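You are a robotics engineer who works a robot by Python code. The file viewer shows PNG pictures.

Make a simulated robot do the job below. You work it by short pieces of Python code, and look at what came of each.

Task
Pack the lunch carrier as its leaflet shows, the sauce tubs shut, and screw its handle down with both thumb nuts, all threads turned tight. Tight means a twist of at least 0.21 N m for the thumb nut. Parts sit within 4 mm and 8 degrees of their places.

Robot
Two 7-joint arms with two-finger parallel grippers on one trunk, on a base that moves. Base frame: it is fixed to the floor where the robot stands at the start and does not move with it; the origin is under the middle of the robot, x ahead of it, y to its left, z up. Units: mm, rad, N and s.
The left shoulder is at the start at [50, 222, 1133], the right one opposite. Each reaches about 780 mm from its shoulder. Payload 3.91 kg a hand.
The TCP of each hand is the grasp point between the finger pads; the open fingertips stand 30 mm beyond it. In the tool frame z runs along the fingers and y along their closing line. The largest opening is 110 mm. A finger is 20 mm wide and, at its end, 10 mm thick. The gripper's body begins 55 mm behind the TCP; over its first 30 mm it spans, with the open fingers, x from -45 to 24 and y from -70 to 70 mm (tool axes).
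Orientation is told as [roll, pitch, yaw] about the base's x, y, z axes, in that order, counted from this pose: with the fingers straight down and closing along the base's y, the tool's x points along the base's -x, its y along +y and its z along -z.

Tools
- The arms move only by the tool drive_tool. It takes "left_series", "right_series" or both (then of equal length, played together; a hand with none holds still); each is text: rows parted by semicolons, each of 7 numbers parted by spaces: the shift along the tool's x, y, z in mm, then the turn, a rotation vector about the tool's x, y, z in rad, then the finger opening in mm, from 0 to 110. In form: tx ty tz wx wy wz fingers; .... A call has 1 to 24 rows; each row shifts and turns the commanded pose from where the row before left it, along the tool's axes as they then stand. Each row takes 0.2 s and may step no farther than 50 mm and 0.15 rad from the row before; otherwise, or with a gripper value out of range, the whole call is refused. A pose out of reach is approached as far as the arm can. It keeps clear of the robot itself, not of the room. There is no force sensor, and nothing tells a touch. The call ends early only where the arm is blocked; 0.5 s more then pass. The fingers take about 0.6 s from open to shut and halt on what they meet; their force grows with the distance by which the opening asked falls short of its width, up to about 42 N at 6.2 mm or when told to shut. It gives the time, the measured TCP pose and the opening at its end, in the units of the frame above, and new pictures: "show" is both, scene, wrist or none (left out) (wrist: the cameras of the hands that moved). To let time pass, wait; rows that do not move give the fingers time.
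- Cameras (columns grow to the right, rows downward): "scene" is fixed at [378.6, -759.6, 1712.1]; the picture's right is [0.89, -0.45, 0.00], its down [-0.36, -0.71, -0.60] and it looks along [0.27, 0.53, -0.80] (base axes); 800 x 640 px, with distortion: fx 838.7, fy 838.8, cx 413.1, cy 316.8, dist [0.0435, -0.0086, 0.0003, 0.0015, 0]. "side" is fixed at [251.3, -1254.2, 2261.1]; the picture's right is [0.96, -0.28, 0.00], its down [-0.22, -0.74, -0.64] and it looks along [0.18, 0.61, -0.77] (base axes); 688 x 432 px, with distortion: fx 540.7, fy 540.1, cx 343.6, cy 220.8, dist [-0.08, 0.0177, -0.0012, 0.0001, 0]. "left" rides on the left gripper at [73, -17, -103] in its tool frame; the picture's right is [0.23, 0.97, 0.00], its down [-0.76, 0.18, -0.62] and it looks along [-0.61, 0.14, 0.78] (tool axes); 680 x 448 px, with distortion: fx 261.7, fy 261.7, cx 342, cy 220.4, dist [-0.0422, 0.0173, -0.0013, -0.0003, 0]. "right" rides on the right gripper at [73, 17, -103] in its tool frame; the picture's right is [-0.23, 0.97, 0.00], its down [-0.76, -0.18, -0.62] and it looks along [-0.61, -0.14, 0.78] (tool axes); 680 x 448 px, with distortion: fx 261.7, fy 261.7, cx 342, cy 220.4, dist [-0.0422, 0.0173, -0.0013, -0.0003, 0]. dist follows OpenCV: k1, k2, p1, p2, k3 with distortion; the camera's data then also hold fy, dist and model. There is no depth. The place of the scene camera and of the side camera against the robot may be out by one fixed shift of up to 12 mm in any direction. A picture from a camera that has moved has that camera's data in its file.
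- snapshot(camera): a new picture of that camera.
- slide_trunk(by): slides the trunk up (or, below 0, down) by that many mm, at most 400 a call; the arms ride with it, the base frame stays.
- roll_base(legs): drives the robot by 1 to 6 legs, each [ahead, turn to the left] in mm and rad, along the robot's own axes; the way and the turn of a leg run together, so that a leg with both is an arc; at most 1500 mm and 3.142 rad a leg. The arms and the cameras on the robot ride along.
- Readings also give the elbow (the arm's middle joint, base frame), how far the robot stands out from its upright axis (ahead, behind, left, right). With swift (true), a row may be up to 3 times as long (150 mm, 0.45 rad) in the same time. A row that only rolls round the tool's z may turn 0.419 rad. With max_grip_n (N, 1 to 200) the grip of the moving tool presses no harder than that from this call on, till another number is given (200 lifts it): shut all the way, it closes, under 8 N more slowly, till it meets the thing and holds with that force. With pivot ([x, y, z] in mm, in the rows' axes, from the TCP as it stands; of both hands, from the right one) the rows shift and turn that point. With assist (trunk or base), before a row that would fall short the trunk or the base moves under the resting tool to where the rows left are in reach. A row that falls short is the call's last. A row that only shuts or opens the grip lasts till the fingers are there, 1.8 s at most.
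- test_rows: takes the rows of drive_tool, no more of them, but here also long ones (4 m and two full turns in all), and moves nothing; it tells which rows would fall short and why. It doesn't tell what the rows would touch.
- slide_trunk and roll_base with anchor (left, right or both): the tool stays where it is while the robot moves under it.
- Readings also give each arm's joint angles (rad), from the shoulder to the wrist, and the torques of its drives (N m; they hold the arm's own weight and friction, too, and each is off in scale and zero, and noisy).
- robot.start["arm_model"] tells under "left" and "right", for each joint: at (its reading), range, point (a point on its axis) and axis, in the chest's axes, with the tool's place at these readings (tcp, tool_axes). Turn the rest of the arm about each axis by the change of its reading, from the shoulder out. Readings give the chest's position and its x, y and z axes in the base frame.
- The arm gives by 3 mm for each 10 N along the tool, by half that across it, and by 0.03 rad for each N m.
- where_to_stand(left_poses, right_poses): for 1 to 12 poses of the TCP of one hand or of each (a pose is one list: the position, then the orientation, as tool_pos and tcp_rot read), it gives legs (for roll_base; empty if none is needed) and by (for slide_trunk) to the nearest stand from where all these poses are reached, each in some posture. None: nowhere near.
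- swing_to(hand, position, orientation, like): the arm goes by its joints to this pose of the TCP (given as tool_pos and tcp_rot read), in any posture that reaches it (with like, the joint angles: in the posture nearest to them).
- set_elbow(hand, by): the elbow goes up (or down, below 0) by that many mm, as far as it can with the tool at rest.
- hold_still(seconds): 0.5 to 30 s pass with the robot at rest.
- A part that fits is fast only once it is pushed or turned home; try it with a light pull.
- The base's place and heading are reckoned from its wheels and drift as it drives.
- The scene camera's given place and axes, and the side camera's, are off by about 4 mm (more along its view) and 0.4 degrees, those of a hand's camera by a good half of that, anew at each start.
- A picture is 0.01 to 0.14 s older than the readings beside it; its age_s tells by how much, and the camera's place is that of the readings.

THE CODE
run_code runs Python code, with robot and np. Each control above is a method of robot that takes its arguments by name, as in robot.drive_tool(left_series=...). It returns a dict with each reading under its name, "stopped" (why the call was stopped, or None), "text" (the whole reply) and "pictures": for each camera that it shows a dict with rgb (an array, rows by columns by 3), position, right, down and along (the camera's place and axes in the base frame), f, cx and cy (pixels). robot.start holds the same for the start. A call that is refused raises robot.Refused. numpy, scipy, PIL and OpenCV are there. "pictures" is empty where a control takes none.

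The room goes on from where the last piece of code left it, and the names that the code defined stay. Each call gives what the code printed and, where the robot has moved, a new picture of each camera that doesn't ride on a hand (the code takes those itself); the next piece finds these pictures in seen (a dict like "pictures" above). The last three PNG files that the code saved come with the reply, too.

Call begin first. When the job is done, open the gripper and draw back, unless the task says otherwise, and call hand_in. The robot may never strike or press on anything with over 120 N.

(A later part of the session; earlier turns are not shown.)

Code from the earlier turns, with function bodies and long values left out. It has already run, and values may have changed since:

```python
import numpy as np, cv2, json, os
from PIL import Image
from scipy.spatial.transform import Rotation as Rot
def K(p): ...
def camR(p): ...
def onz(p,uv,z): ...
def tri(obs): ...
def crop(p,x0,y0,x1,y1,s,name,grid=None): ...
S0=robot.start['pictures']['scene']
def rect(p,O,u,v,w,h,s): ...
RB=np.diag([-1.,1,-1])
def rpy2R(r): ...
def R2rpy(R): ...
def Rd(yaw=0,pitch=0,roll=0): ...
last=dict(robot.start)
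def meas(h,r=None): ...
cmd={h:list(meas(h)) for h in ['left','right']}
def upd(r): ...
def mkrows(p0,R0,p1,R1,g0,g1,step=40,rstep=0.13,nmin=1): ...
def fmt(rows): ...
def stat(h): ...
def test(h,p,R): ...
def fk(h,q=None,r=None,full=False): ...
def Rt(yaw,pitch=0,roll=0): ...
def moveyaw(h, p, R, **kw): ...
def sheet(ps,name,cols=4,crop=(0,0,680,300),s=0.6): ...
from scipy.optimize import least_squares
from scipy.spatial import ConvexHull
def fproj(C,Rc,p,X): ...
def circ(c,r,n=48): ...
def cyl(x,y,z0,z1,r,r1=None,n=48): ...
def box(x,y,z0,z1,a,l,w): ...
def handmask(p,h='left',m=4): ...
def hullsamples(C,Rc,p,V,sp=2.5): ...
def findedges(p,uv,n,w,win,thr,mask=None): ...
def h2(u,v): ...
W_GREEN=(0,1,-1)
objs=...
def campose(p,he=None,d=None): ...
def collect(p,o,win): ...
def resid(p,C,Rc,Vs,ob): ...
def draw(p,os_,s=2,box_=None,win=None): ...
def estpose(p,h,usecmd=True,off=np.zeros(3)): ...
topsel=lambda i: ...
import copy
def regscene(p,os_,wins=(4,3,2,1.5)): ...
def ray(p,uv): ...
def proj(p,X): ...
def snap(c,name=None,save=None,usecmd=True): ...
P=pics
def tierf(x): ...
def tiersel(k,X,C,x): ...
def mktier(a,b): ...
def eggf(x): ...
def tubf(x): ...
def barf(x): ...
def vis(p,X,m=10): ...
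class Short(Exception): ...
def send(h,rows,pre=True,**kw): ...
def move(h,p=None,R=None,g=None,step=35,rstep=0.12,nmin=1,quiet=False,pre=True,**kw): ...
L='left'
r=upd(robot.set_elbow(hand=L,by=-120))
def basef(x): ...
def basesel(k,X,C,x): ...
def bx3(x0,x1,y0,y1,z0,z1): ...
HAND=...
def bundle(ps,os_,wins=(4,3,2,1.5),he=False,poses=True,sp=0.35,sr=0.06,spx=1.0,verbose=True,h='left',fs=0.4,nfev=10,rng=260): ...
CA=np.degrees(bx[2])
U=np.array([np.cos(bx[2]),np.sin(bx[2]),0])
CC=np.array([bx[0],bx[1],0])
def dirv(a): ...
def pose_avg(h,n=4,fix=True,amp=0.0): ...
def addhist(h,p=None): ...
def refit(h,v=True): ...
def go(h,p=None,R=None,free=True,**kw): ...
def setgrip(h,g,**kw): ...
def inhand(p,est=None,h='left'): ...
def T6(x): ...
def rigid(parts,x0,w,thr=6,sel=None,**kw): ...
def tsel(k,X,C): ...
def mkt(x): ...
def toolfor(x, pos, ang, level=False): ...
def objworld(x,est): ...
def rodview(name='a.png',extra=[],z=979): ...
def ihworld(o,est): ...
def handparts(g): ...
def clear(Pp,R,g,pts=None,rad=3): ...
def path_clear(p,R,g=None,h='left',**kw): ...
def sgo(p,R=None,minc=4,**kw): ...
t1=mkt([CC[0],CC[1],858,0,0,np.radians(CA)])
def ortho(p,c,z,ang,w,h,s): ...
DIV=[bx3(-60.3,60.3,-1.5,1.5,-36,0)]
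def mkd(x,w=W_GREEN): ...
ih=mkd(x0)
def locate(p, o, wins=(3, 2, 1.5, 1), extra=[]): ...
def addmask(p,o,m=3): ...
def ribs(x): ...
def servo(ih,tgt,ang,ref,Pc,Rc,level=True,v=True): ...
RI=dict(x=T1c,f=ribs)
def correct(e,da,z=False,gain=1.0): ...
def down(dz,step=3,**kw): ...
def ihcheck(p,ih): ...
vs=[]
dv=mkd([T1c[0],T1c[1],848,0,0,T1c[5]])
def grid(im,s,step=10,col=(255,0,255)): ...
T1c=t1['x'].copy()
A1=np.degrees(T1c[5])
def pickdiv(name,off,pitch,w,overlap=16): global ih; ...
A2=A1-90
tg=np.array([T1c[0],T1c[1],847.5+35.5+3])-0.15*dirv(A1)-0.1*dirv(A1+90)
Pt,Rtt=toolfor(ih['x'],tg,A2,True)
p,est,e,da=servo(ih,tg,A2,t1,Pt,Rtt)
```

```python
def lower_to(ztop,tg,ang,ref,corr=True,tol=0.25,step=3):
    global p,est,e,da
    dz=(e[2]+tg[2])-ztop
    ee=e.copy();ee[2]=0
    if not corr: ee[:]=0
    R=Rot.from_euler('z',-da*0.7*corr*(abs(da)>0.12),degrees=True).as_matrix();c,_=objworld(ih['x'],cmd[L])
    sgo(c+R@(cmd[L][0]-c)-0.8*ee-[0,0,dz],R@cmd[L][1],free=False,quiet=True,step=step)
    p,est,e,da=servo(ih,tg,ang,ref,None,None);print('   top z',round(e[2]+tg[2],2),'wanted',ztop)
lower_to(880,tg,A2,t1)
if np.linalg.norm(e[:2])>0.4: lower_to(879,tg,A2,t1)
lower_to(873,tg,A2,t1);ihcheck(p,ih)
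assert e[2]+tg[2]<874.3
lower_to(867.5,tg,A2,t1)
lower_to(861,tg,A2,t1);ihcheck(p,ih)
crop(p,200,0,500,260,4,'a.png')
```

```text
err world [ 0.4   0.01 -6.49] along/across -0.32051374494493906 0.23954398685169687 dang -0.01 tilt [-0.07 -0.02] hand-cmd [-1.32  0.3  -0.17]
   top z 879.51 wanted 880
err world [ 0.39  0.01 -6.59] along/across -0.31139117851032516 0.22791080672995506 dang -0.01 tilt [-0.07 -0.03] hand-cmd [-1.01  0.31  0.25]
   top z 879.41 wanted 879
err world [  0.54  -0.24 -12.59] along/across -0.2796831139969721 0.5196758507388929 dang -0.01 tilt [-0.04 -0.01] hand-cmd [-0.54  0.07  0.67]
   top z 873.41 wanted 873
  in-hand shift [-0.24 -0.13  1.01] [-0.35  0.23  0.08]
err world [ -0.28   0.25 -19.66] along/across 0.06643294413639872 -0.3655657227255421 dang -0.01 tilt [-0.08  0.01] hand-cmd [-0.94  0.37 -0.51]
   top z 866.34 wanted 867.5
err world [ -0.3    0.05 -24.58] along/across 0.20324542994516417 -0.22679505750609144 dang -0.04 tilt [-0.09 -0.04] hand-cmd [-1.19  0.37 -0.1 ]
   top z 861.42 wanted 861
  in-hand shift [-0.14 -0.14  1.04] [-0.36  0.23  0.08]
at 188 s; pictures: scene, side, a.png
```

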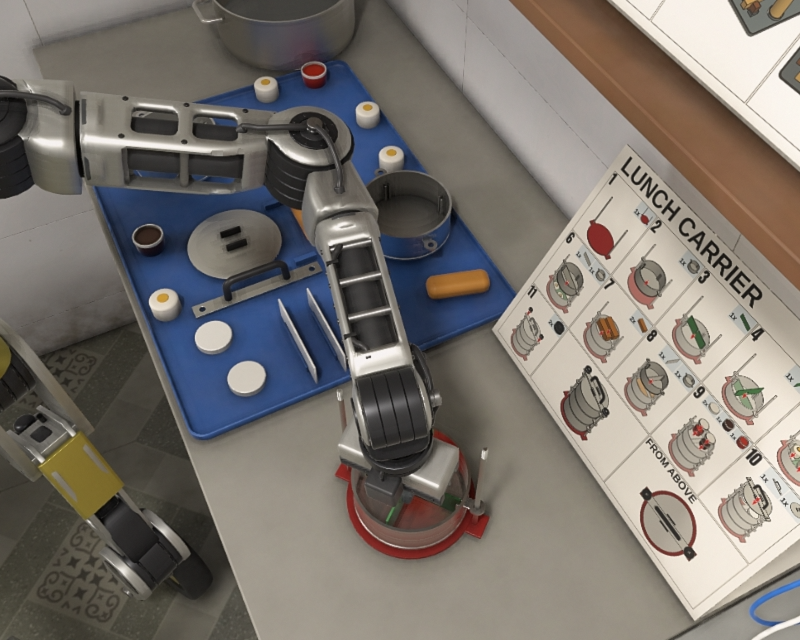

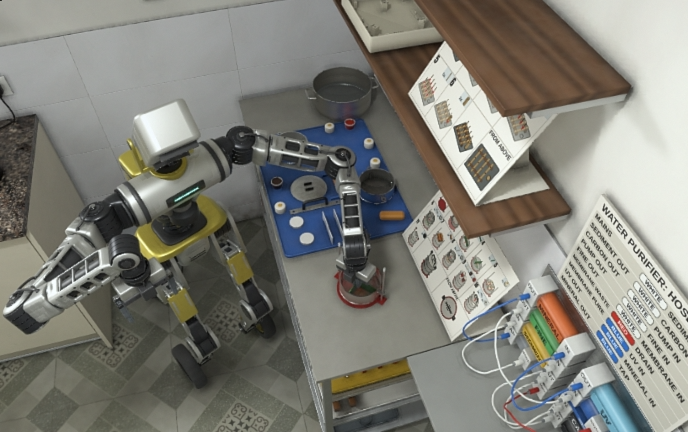

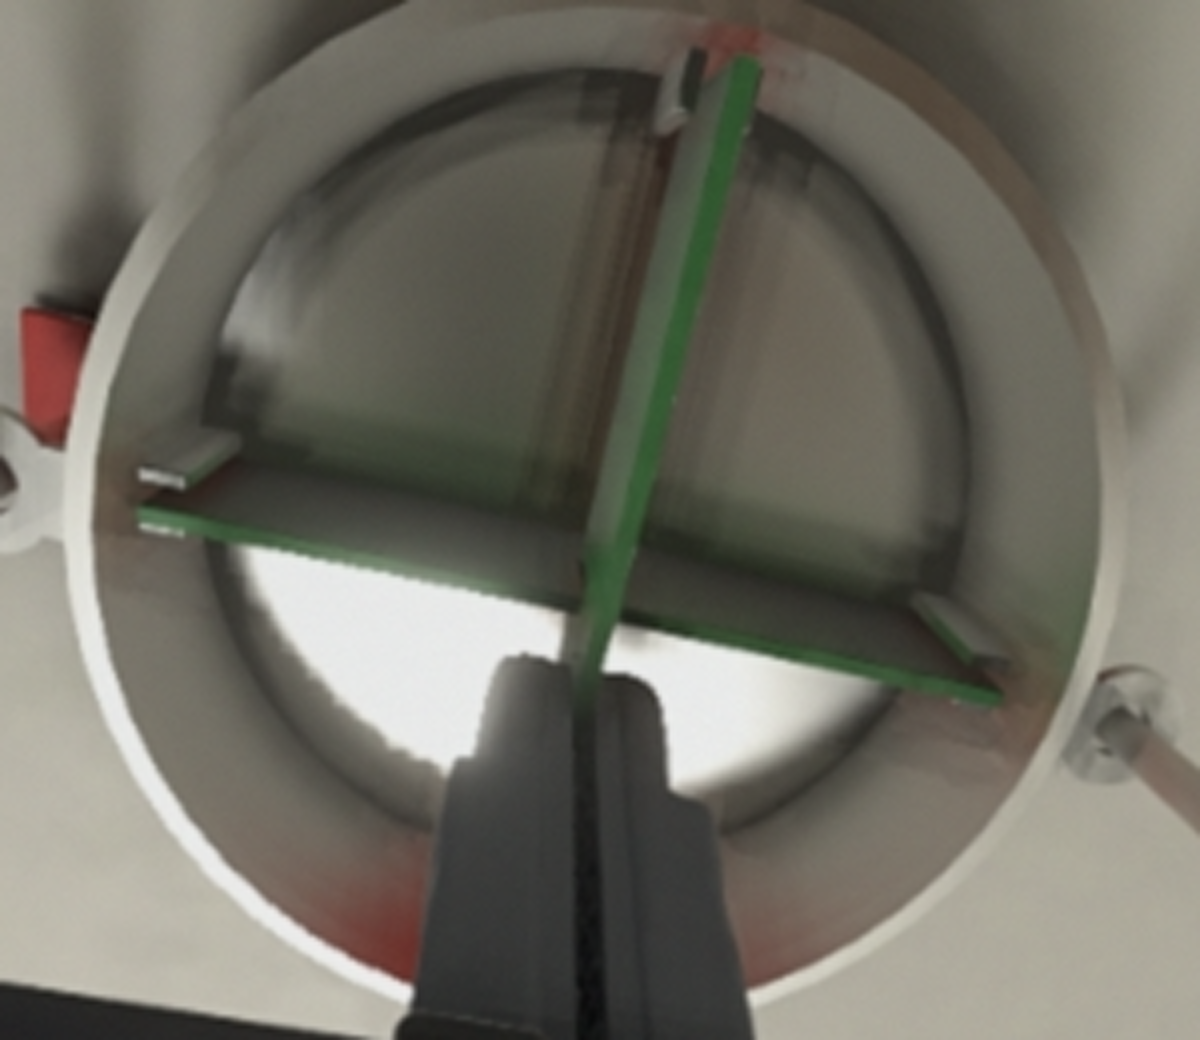

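```python
lower_to(850,tg,A2,t1,corr=False);ihcheck(p,ih)
lower_to(846,tg,A2,t1,corr=False,step=2);ihcheck(p,ih)
down(-0.8)
setgrip(L,13)
sgo(cmd[L][0]+[0,0,45],step=15,quiet=True)
vs=[]
for yaw,z in [(CA-135,900),(CA-45,900)]:
    sgo(CC+[0,0,z],Rd(yaw),g=70,quiet=True);vs.append(snap(L))
dv2=mkd([T1c[0],T1c[1],847.5,0,0,T1c[5]+np.pi/2]);dv2['sel']=lambda k,X,C,x:(X[:,2]>x[2]-4)&(np.linalg.norm(X[:,:2]-x[:2],axis=1)>12);dv2['fix']=[3]
dv['sel']=dv2['sel']
bundle(vs,[t1,dv,dv2],wins=(3,2,1.5,1));print(t1['x'][:3]-T1c[:3],np.degrees(t1['x'][5]-T1c[5]))
for d_ in(dv,dv2):
    e=d_['x'][:3]-t1['x'][:3];print(e@dirv(A1),e@dirv(A1+90),d_['x'][2],np.degrees(d_['x'][3:5]),np.degrees(d_['x'][5]-t1['x'][5]))
sheet(vs,'a.png',cols=2,crop=(200,0,500,280),s=3)
```

```text
err world [  0.3   -0.12 -35.72] along/across -0.16006192212290038 0.2803406526489435 dang 0.07 tilt [-0.02 -0.05] hand-cmd [-0.55  0.16  0.2 ]
   top z 850.28 wanted 850
  in-hand shift [-0.8  -0.15  1.05] [-0.36  0.23  0.1 ]
err world [ -0.48   0.23 -38.27] along/across 0.23242521066157726 -0.4768892700084311 dang -0.06 tilt [-0.04 -0.  ] hand-cmd [-1.36  0.57  1.93]
   top z 847.73 wanted 846
  in-hand shift [-0.8  -0.14  1.06] [-0.36  0.25  0.08]
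gap 13.2 
n 784 median |r| 0.201 inl 0.88
[-0.46  0.26 -0.82] 0.44203996980851307
1.2763197758159341 -0.11212542737792813 846.7858170473936 [0.96 0.  ] -0.3143332094609393
-105612221756.18396 120441660452.22203 -15922191990.375916 [ 0.00e+00 -3.51e+12] 739566276167.0792
at 197 s; pictures: scene, side, a.png
```

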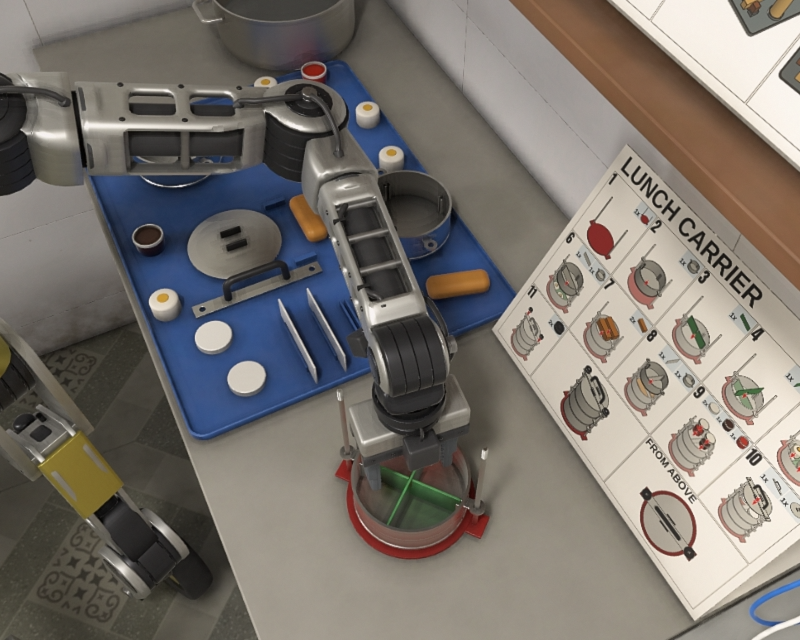

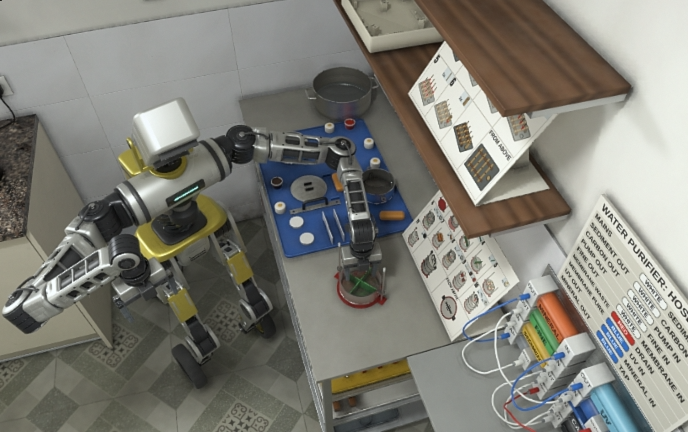

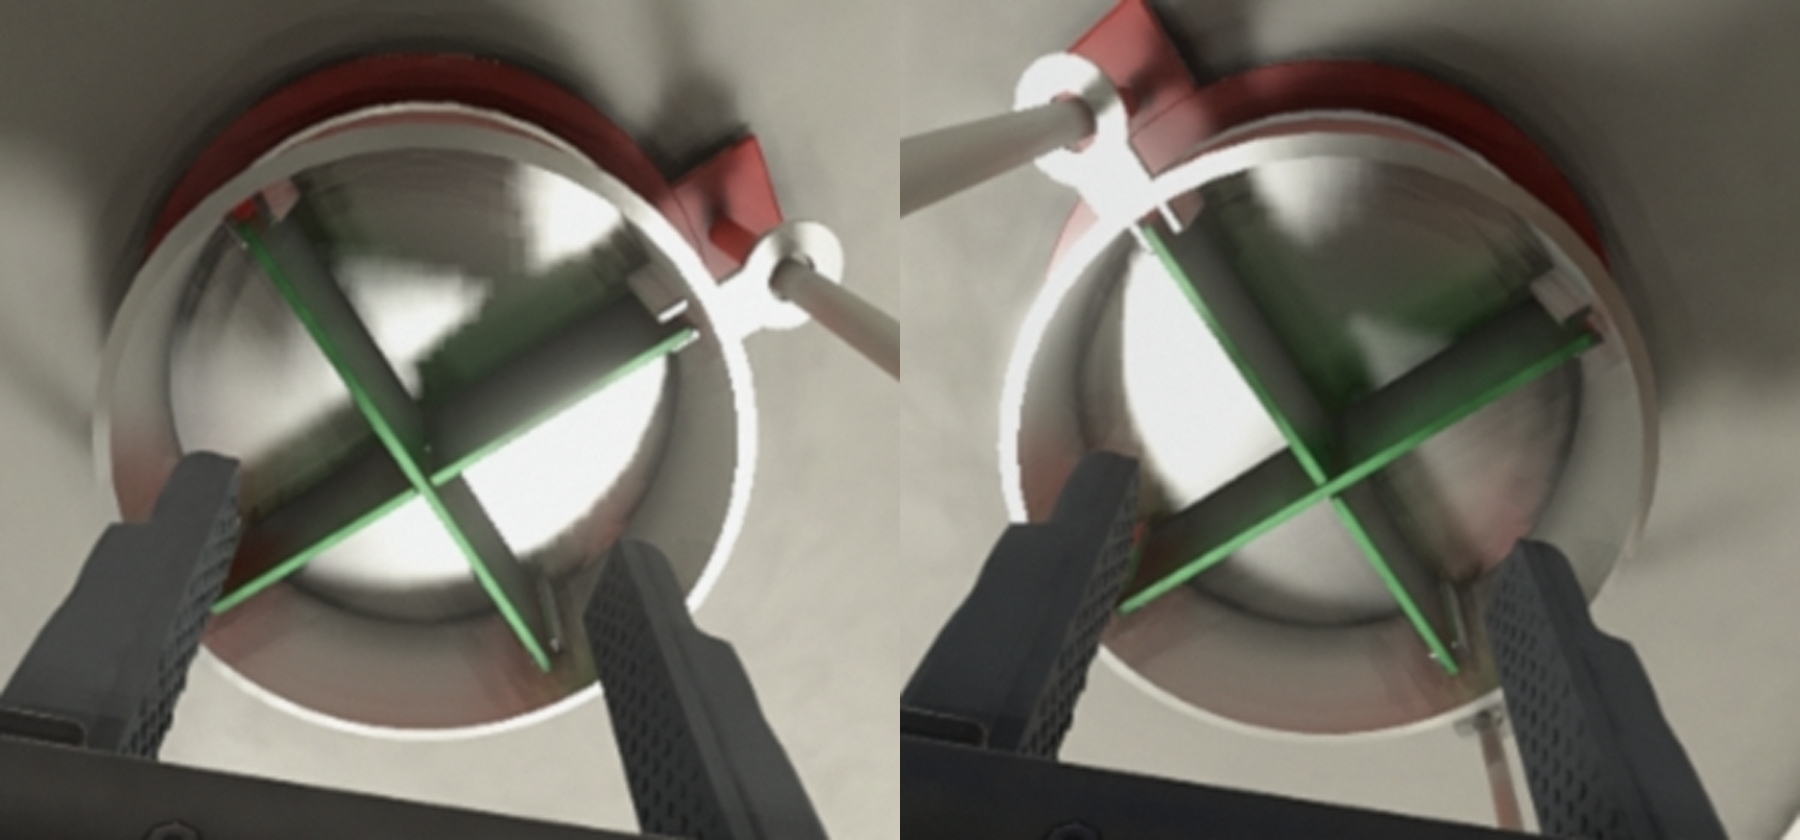

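```python
t1['x']=T1c.copy()
def onplane(q,uv,n,d):
    o,r=ray(q,uv);n=np.array(n,float);return o+r*(d-o@n)/(r@n)
p=P['g3'];q=inhand(p);print(p['gap'])
# ortho view of the fingers' near face (x=-10 in level frame)
im=rect(q,np.array([-10,-45,45.]),np.array([0,1,0.]),np.array([0,0,-1.]),90,90,10)
im=np.clip(im*1.8,0,255).astype(np.uint8)
for k in range(-40,45,10):
    im[::6,int((k+45)*10)]=(255,0,255);im[int((45-k)*10),::6]=(255,0,255)
p=P['b3'];q=inhand(p)
im2=rect(q,np.array([-45,55,45.]),np.array([1,0,0.]),np.array([0,0,-1.]),90,90,10)
im2=np.clip(im2*1.8,0,255).astype(np.uint8)
for k in range(-40,45,10):
    im2[::6,int((k+45)*10)]=(255,0,255);im2[int((45-k)*10),::6]=(255,0,255)
Image.fromarray(np.hstack([im,im2])).save('a.png')
```

```text
{'left': 26.3, 'right': 109.8}
at 197 s; pictures: a.png
```

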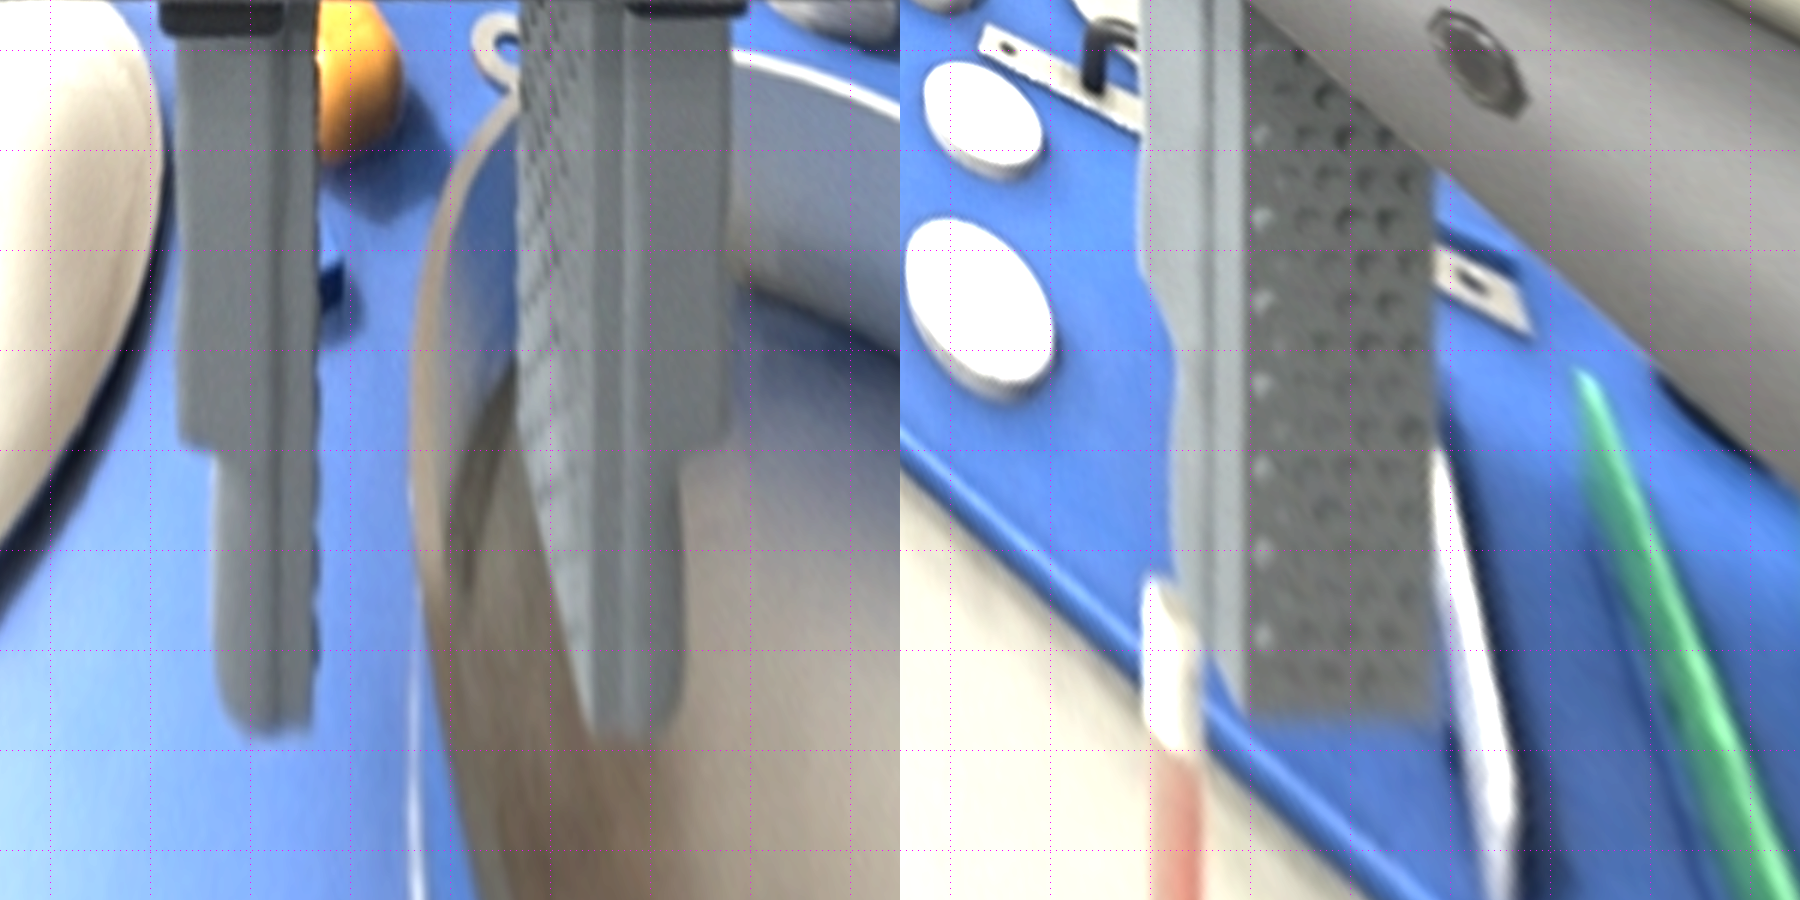

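```python
def boxd(X,lo,hi):
    d=np.maximum(np.array(lo)-X,X-np.array(hi));return np.linalg.norm(np.maximum(d,0),axis=1)+np.minimum(d.max(1),0)
def handparts(g):
    d=dict(HAND);e=g/2
    d['wrist']=cyl(0,0,-235,-140,48,n=16)
    for s in(1,-1):
        d['f%d'%s]=bx3(-10,10,s*e,s*(e+10),-40,30);d['g%d'%s]=bx3(-10,10,s*e,s*(e+14.5),-45,0)
        d['s%d'%s]=bx3(-14,14,s*e,s*(e+16),-66,-43)
    return {k:ConvexHull(V).equations for k,V in d.items()}
def fingerpts(g):
    pts=[]
    for s in(1,-1):
        for z0,z1,t in[(0,30,10),(-30,0,14.5)]:
            for x in(-10,-5,0,5,10):
                for y in(0,t/2,t):
                    if abs(x)==10 or y in(0,t):
                        for z in np.linspace(z0,z1,16): pts.append([x,s*(g/2+y),z])
    return np.array(pts)
FP=fingerpts(40.5);HP=handparts(40.5)
rods=np.vstack([[[s*79,0,z] for z in np.arange(860,977,3.)] for s in(1,-1)])
def eggpose(x,drop,ov=10):
    ex,ey,yaw,off,pitch,roll=x
    R=Rot.from_euler('zyx',[0,0,0]).as_matrix()
    F=Rot.from_euler('z',yaw,degrees=True).as_matrix()@Rot.from_euler('x',roll,degrees=True).as_matrix()@Rot.from_euler('y',pitch,degrees=True).as_matrix()
    R=F@RB
    c=np.array([ex,ey,840+drop-ov])   # point on egg axis level with the finger end
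    return c-R@np.array([off,0,30]),R
def eggclear(x,drop,ov=10):
    Pp,R=eggpose(x,drop,ov);X=FP@R.T+Pp
    d1=min(boxd(X,[-61,-1.5,800],[61,1.5,847.5]).min(),boxd(X,[-1.5,-61,800],[1.5,61,847.5]).min())
    r=np.linalg.norm(X[:,:2],axis=1);dz=X[:,2]-858.3
    d2=np.where(dz>0,np.hypot(np.maximum(63-r,0),dz),63-r).min()
    Y=(rods-Pp)@R;d3=min((Y@E[:,:3].T+E[:,3]).max(1).min()-3 for E in HP.values())
    return d1,d2,d3
from scipy.optimize import differential_evolution
for drop in (1,6,10,13,16):
    f=lambda x:-min(np.array(eggclear(x,drop))*[1,1,.4])
    s=differential_evolution(f,[(24.5,27.5),(24.5,27.5),(-180,180),(-5.5,5.5),(-20,20),(-5,5)],seed=1,maxiter=45,popsize=12,polish=False,tol=1e-3)
    print(drop,s.x,np.array(eggclear(s.x,drop)))
```

```text
1 [25.5  24.51 76.08 -4.21  7.06 -1.79] [0.9  1.   2.48]
6 [26.68 25.46 13.96 -3.95 -5.45 -1.33] [0.92 1.33 3.75]
10 [26.02 25.06 14.   -2.35 -3.65 -0.92] [0.92 0.98 6.33]
13 [25.98 25.26 14.03 -3.16  1.13  0.3 ] [ 0.92  1.2  11.23]
16 [  25.05   24.57 -171.04    3.24    6.85    3.95] [ 0.96  1.31 32.11]
at 197 s; pictures: none, as the robot has not moved
```

```python
a=np.arange(-60,60.1,.7)
DP=np.vstack([np.c_[a,a*0+s,a*0+z] for s in(-1.5,1.5) for z in(847.5,842,836,830)]);DP=np.vstack([DP,DP[:,[1,0,2]]])
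def eggclear(x,drop,ov=10,g=40.5):
    Pp,R=eggpose(x,drop,ov);X=FP@R.T+Pp
    Y=(DP-Pp)@R;Y[:,1]=np.abs(Y[:,1])
    d1=min(boxd(Y,[-10,g/2,-30],[10,g/2+10,30]).min(),boxd(Y,[-10,g/2,-30],[10,g/2+14.5,0]).min())
    r=np.linalg.norm(X[:,:2],axis=1);dz=X[:,2]-858.3
    d2=np.where(dz>0,np.hypot(np.maximum(63-r,0),dz),63-r).min()
    Y=(rods-Pp)@R;d3=min((Y@E[:,:3].T+E[:,3]).max(1).min()-3 for E in HP.values())
    return d1,d2,d3
for drop in (1,6,10,13,15,17):
  for yr in [(20,70),(-160,-110)]:
    f=lambda x:-min(np.array(eggclear(x,drop))*[1,1,.4])
    s=differential_evolution(f,[(24.5,27.5),(24.5,27.5),yr,(-6,6),(-25,25),(-5,5)],seed=1,maxiter=60,popsize=10,polish=False,tol=1e-3)
    print(drop,s.x,np.array(eggclear(s.x,drop)))
```

```text
1 [27.48 26.76 44.1   5.9  -1.95 -3.47] [0.84 0.83 2.17]
1 [  27.44   26.69 -135.9    -6.      2.08    3.43] [0.84 0.84 2.1 ]
6 [27.48 26.77 44.47  5.76 -1.65 -3.7 ] [0.92 0.93 2.5 ]
6 [  27.45   26.78 -135.59   -5.84    1.9     3.59] [0.94 0.95 2.35]
10 [27.26 26.83 44.64  5.92 -2.05 -3.61] [0.99 0.98 2.75]
10 [  27.46   27.05 -135.39   -5.62    2.      3.46] [0.99 1.   2.55]
13 [27.28 26.93 44.72  5.73 -2.13 -3.6 ] [1.07 1.07 2.82]
13 [  27.31   26.94 -135.19   -5.65    1.54    3.5 ] [1.07 1.07 2.68]
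15 [27.2  26.98 44.82  5.73 -2.11 -3.61] [1.1  1.1  2.83]
15 [  27.08   26.86 -135.21   -5.9     2.6     3.58] [1.09 1.1  2.78]
17 [27.5  25.39 26.18 -2.07  2.45 -4.99] [1.81 1.9  4.81]
17 [  27.3    25.4  -153.73    1.86   -2.45    5.  ] [1.82 1.83 4.72]
at 197 s; pictures: none, as the robot has not moved
```

```python
_bundle=bundle
def bundle(ps,os_,**kw):
    tmp=[]
    for o in os_:
        x0=np.array(o['x'],float);pr=o.get('prior')
        tmp.append(pr)
        o['prior']=(lambda v,x0=x0,pr=pr: np.r_[(v-x0)/30,pr(v) if pr else []])
    try: return _bundle(ps,os_,**kw)
    finally:
        for o,pr in zip(os_,tmp):
            if pr is None: o.pop('prior')
            else: o['prior']=pr
def eggf(x): return [circ((x[0],x[1],x[2]),x[3],32),cyl(x[0],x[1],x[4],x[5],x[6])]
def pickegg(n,yaw,off):
    global ih
    o=objs[n];o['fix']=[2,3,4,5,6];o['x'][2:]=[833.3,7.65,808,829.5,18.95];o.pop('rng',None)
    R=Rd(yaw);c=np.array([o['x'][0],o['x'][1],852.3]);PG=c+off*dirv(yaw)
    go(L,PG+[0,0,24],R,g=54,quiet=True)
    p=snap(L);old=o['x'].copy();bundle([p],[o],wins=(4,2,1.5),poses=False);sh=(o['x']-old)[:2];print('shift',sh)
    assert np.abs(sh).max()<3
    PG=PG+np.r_[sh,0]+(cmd[L][0]-p['est'][0])*[1,1,0]
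    go(L,PG,step=12,quiet=True)
    p=snap(L);bundle([p],[o],wins=(3,1.5),poses=False)
    rel=R.T@(np.r_[o['x'][:2],852.3]-p['est'][0]);print('egg in tool',rel)
    assert abs(rel[0]-off)<1.5 and abs(rel[1])<3
    setgrip(L,0,max_grip_n=10)
    go(L,PG+[0,0,30],free=False,step=10,quiet=True)
    p=snap(L);p['mask']=handmask(p,L,2)
    ih=dict(x=np.array([-off,0,-19,7.65,-44,-22.8,18.95]),f=eggf,w=o['w'],thr=12,fix=[2,3,4,5,6])
    bundle([inhand(p)],[ih],wins=(3,1.5),poses=False);print('in hand',ih['x'][:3],'gap',last['left_finger_gap'])
    Image.fromarray(draw(inhand(p),[ih],s=5,box_=(260,100,440,260))).save('c.png')
sgo(CC+[0,0,1025],g=54,quiet=True)
sgo([700,-150,1000],Rd(-20),quiet=True)
go(L,[780,100,930],Rd(-10),quiet=True)
pickegg('e3',-10,5.6)
```

```text
n 102 median |r| 0.143 inl 1.0
shift [-0.99  0.13]
n 138 median |r| 0.167 inl 0.86
egg in tool [ 5.64 -0.    0.35]
gap 35.8 
n 80 median |r| 0.162 inl 0.95
in hand [ -5.98   0.01 -19.  ] gap 35.8
at 208 s; pictures: scene, side, c.png
```

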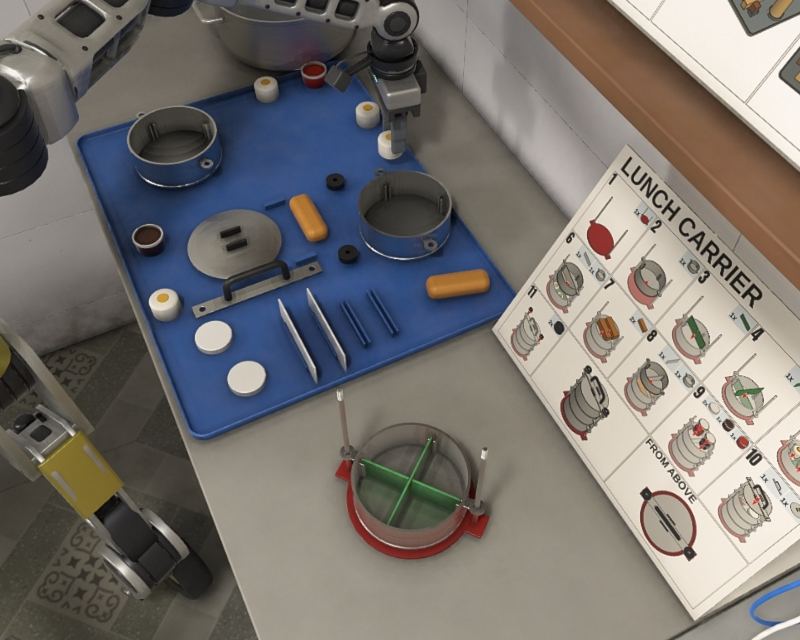

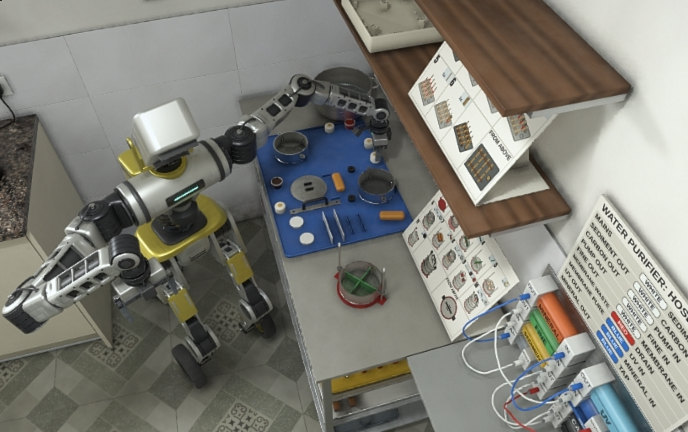

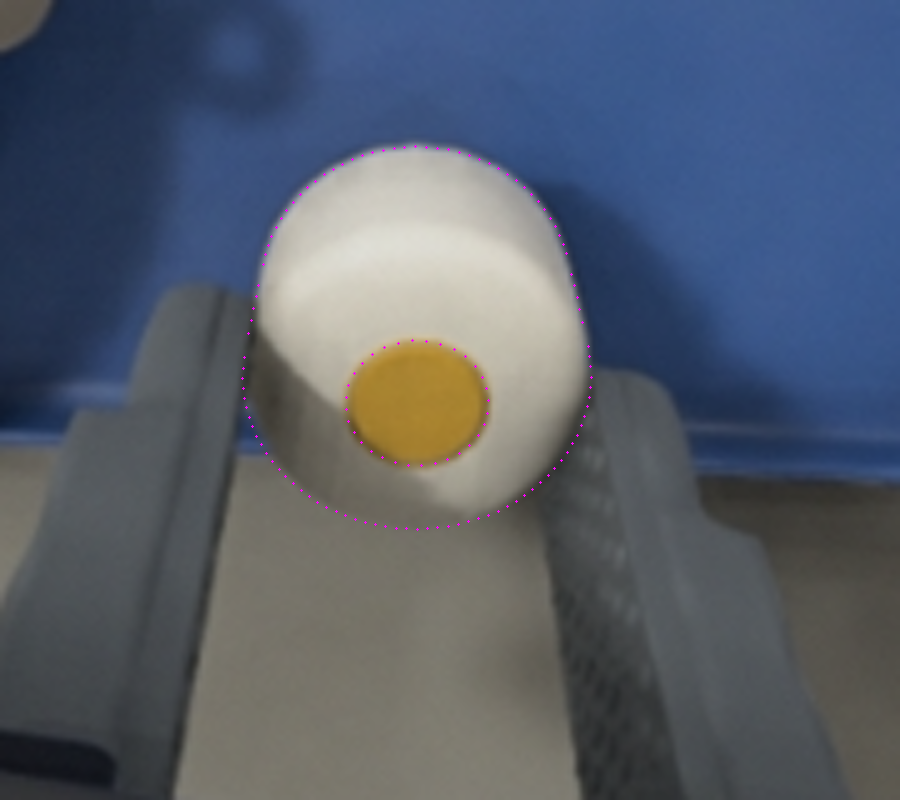

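```python
FP=fingerpts(39.4);HP=handparts(39.4)
f=lambda y:-min(np.array(eggclear([y[0],y[1],y[2],5.9,y[3],y[4]],1.5,10.5,39.4))*[1,1,.4])
s=differential_evolution(f,[(24.5,27),(24.5,27),(35,55),(-3,3),(-5,0)],seed=1,maxiter=60,popsize=10,polish=False,tol=1e-3)
EX=np.r_[s.x[:3],5.9,s.x[3:]];print(EX,np.array(eggclear(EX,1.5,10.5,39.4)))
def eggtarget(k,flip=False):
    x=EX.copy()
    if flip: x[2]+=180;x[3:]*=-1
    Pp,R=eggpose(x,1.5,10.5)
    if k%2:   # mirror in the rod axis
        M=np.diag([1.,-1,1]);Pp=M@Pp;R=M@R@M
    a=np.degrees(t1['x'][5])+(180 if k>=2 else 0)
    Z=Rot.from_euler('z',a,degrees=True).as_matrix()
    return Z@Pp+np.r_[t1['x'][:2],0],Z@R
def handservo(Pt,Rt_,ref,mask=None):
    p=snap(L)
    if mask is not None: addmask(p,mask)
    est=locate(p,ref);e=est[0]-Pt;r=Rot.from_matrix(est[1]@Rt_.T).as_rotvec()
    print('  hand err',e,np.degrees(r));return p,e,r
def handcorr(e,r,dz=0,gain=0.85,step=4,minc=0):
    R=Rot.from_rotvec(-r*gain*(np.abs(r)>0.002)).as_matrix()
    go(L,cmd[L][0]-gain*e*[1,1,0]+[0,0,dz],R@cmd[L][1],free=False,quiet=True,step=step)
def eggover(k,flip=False):
    global Pe,Re,p,e,r
    Pe,Re=eggtarget(k,flip);print('target',Pe,np.degrees(R2rpy(Re)),clear(Pe,Re,39.4))
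    go(L,[Pe[0],Pe[1],1045],Re,free=False,quiet=True)
    go(L,[Pe[0],Pe[1],1038],Re,free=False,quiet=True)
    p,e,r=handservo(Pe,Re,t1,ih)
    # stay a little farther from the near rod on the way down
    rod=min([CC+s*79*U for s in(1,-1)],key=lambda c:np.linalg.norm(c[:2]-Pe[:2]));away=Re[:,1]*np.sign(Re[:,1]@(Pe-rod)*1)*[1,1,0]
    away=Re[:,1]*[1,1,0]*np.sign(Re[:2,1]@(Pe-rod)[:2])
    go(L,np.r_[cmd[L][0][:2]-e[:2]+3*away[:2],Pe[2]+45],free=False,quiet=True,step=20)
    p,e,r=handservo(Pe,Re,t1,ih);handcorr(e,r,dz=33-e[2],step=6)
    p,e,r=handservo(Pe,Re,t1,ih)
    if np.linalg.norm(e[:2])>0.5: handcorr(e,r,dz=-1.5);p,e,r=handservo(Pe,Re,t1,ih)
go(L,[720,-50,980],Rd(-10),free=False,quiet=True)
go(L,[660,-250,1045],Rd(-10),free=False,quiet=True)
eggover(0)
Image.fromarray(draw(p,[t1],s=4,box_=(170,0,520,280))).save('a.png')
```

```text
[27.   26.78 43.23  5.9  -2.09 -3.58] [0.96 0.96 2.4 ]
target [ 608.57 -396.25  861.14] [-3.58 -2.09 -8.49] ('body', np.float64(1.8))
  hand err [ -1.99  -0.93 177.97] [ 0.24  0.09 -0.09]
  hand err [ 0.46  2.55 44.48] [ 0.25  0.12 -0.15]
  hand err [ 0.78  1.06 33.23] [-0.44 -0.14 -0.14]
  hand err [-0.59 -0.07 31.83] [0.34 0.12 0.35]
at 217 s; pictures: scene, side, a.png
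```

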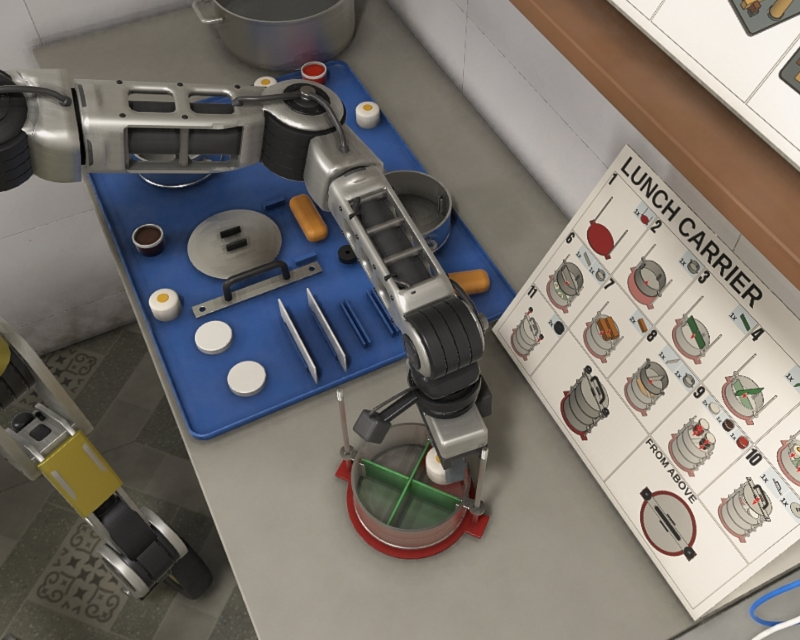

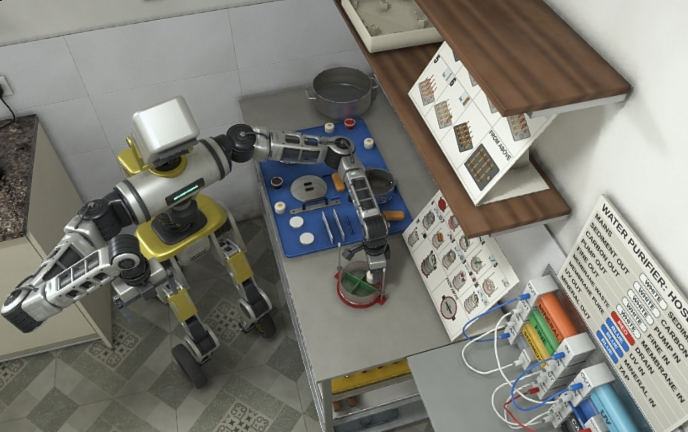

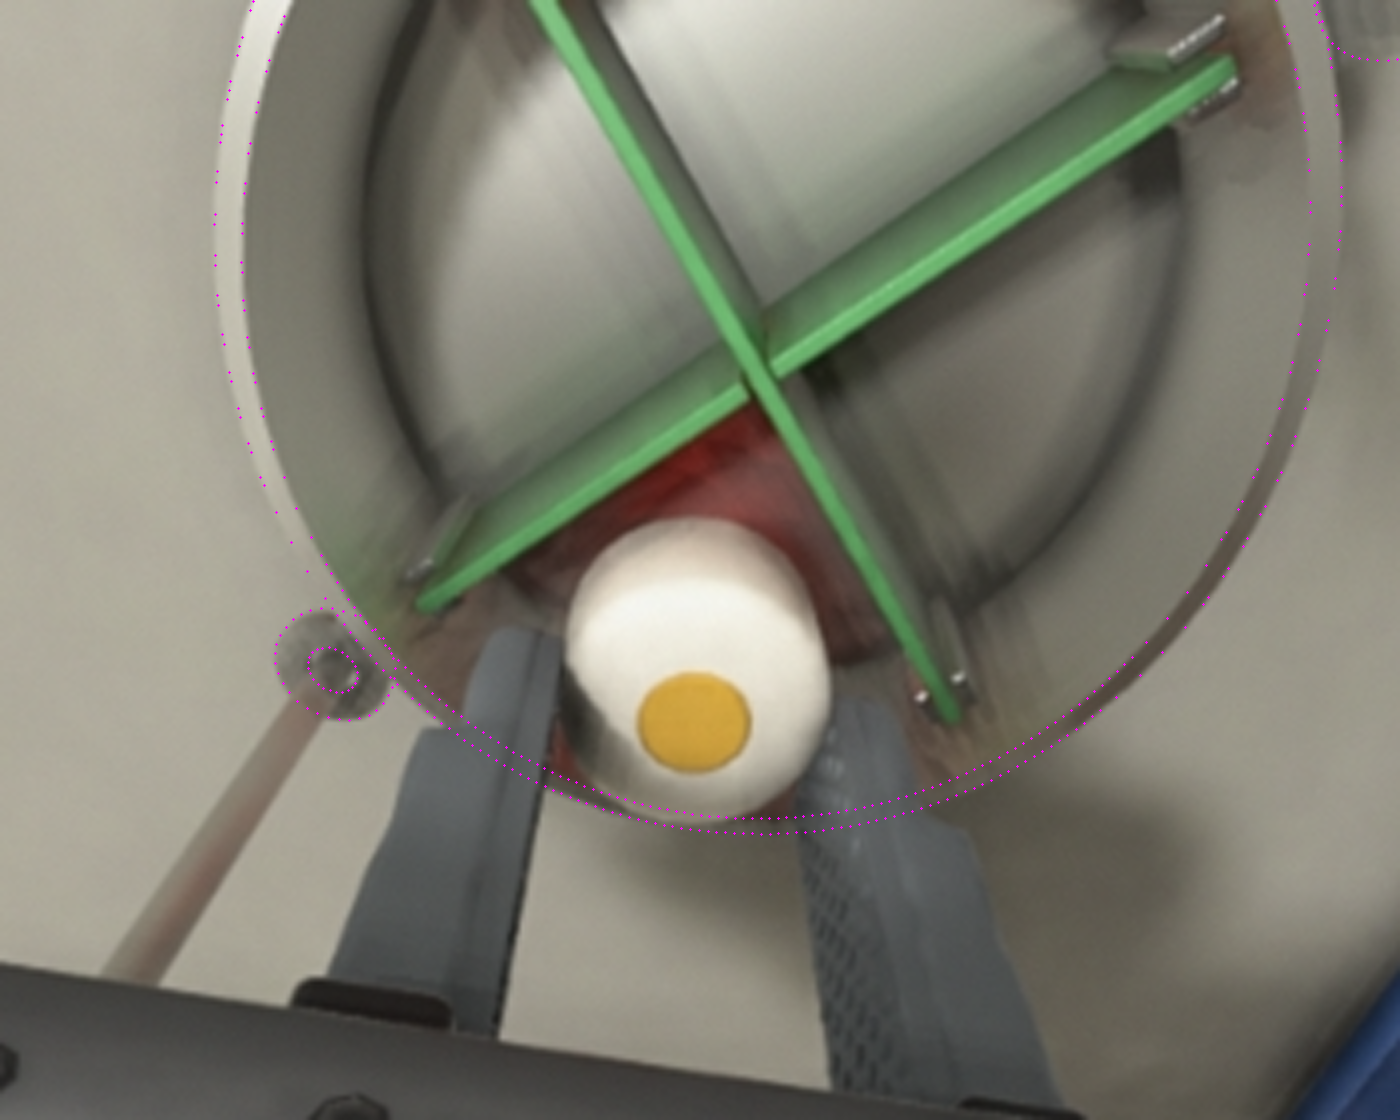

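```python
def eggdown():
    global p,e,r
    for z in (22,12,5,0):
        handcorr(e,r*0,dz=z-e[2],gain=0.7)
        p,e,r=handservo(Pe,Re,t1,ih)
        if e[2]>z+1.6 and z>0: raise Short('blocked')
    setgrip(L,39.4)
    p,e,r=handservo(Pe,Re,t1,ih)
    ps=[p]
    go(L,cmd[L][0]+[0,0,12],free=False,quiet=True,step=4);ps.append(snap(L))
    go(L,cmd[L][0]+[0,0,22],free=False,quiet=True,step=6);p,e,r=handservo(Pe,Re,t1);ps.append(p)
    sheet(ps,'a.png',cols=3,crop=(220,0,470,250),s=2.6)
eggdown()
```

```text
hand err [ 0.06 -0.05 22.5 ] [0.32 0.16 0.34]
  hand err [ 0.5  -0.04 11.87] [0.35 0.14 0.34]
  hand err [ 0.29 -0.25  4.86] [0.32 0.18 0.29]
  hand err [-0.27  0.24  0.69] [0.37 0.13 0.35]
gap 39.1 
  hand err [-0.41  0.28 -0.52] [0.44 0.1  0.38]
  hand err [-0.32  0.01 33.7 ] [0.29 0.05 0.41]
at 223 s; pictures: scene, side, a.png
```

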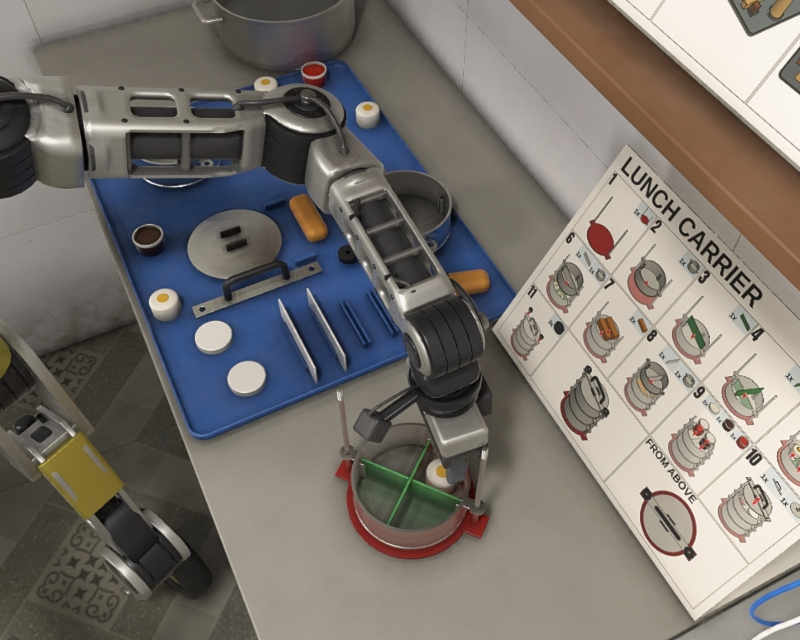

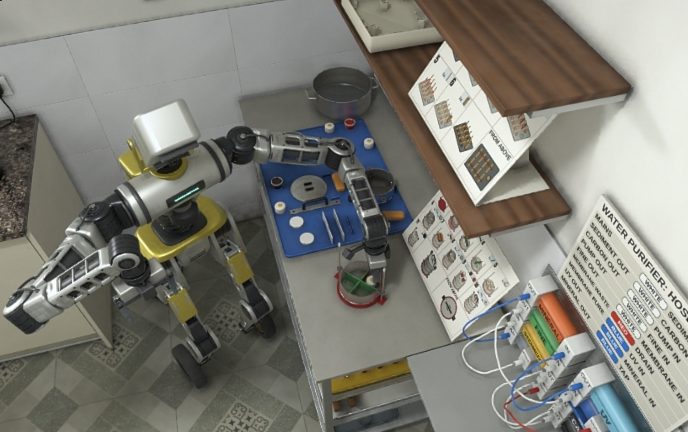

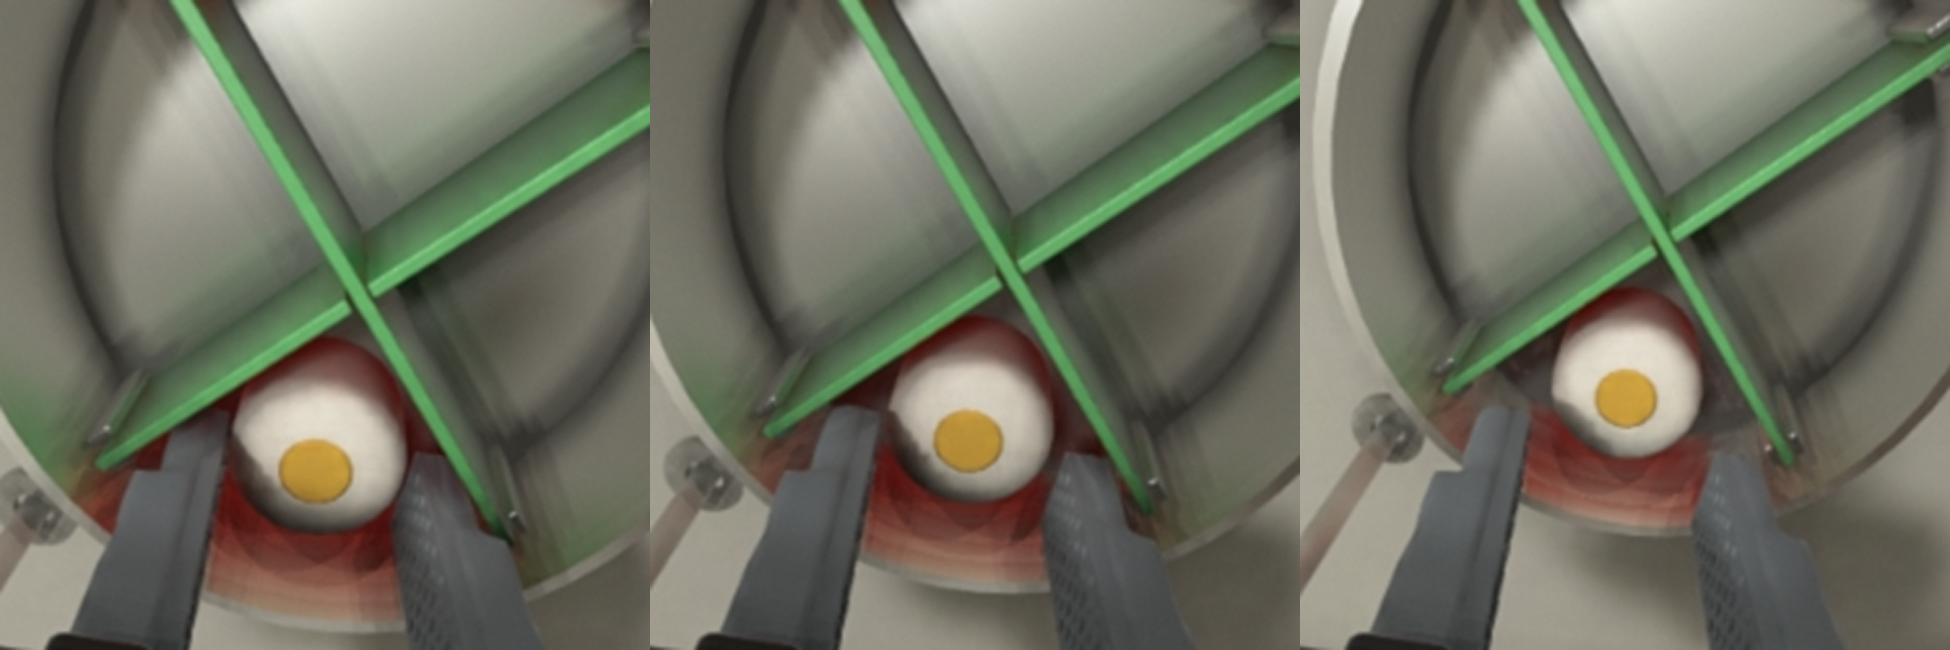

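```python
def eggpos(p,k):
    a=np.degrees(t1['x'][5]);su,sv=[(1,1),(1,-1),(-1,-1),(-1,1)][k]
    c=np.r_[t1['x'][:2],0]+26.5*(su*dirv(a)+sv*dirv(a+90))
    o=dict(x=np.r_[c[:2],840.5,7.65],f=lambda x:[circ(x[:3],x[3],32)],w=(0,0,-1),thr=12,fix=[2,3])
    bundle(p if isinstance(p,list) else [p],[o],wins=(6,3,1.5),poses=False,verbose=False);d=np.r_[o['x'][:2]-t1['x'][:2],0]
    print('egg',k,'at u,v',round(d@dirv(a),1),round(d@dirv(a+90),1))
eggpos(p,0)
def leave():
    rod=min([CC+s*79*U for s in(1,-1)],key=lambda c:np.linalg.norm(c[:2]-cmd[L][0][:2]))
    away=cmd[L][1][:,1]*[1,1,0]*np.sign(cmd[L][1][:2,1]@(cmd[L][0]-rod)[:2])
    go(L,cmd[L][0]+6*away+[0,0,6],free=False,quiet=True)
    go(L,np.r_[cmd[L][0][:2],1030],quiet=True)
leave()
D0=robot.start['pictures']['side']
rim=[(P['t1'],h2(u,v-600)) for u,v in[(800,1098),(1040,1086),(1150,1150)]]+[(P['t0'],h2(u,v)) for u,v in[(1045,555),(1200,468),(1340,433)]]+[(D0,uv) for uv in[(312,88),(342,67.5),(372,85),(342,103)]]
def fun(x): return [np.linalg.norm(onz(p,uv,x[2])[:2]-x[:2])-x[3] for p,uv in rim]
s=least_squares(fun,[760,520,920,110]);print(s.x,s.fun)
POT=s.x
print('pot handle',onz(P['t1'],h2(1205,1045-600),POT[2]-15),onz(P['t1'],h2(1225,1095-600),POT[2]-15),onz(S0,(196,3),POT[2]-15),onz(S0,(204,22),POT[2]-15))
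```

```text
egg 0 at u,v 27.2 27.2
[788.05 563.45 873.77 128.13] [ 9.12 -4.85  0.77  6.83  1.88 -5.41  3.48  1.67 -5.13 -8.36]
pot handle [624.93 535.3  858.77] [625.92 595.17 858.77] [642.72 575.84 858.77] [636.94 516.82 858.77]
at 225 s; pictures: scene, side
```

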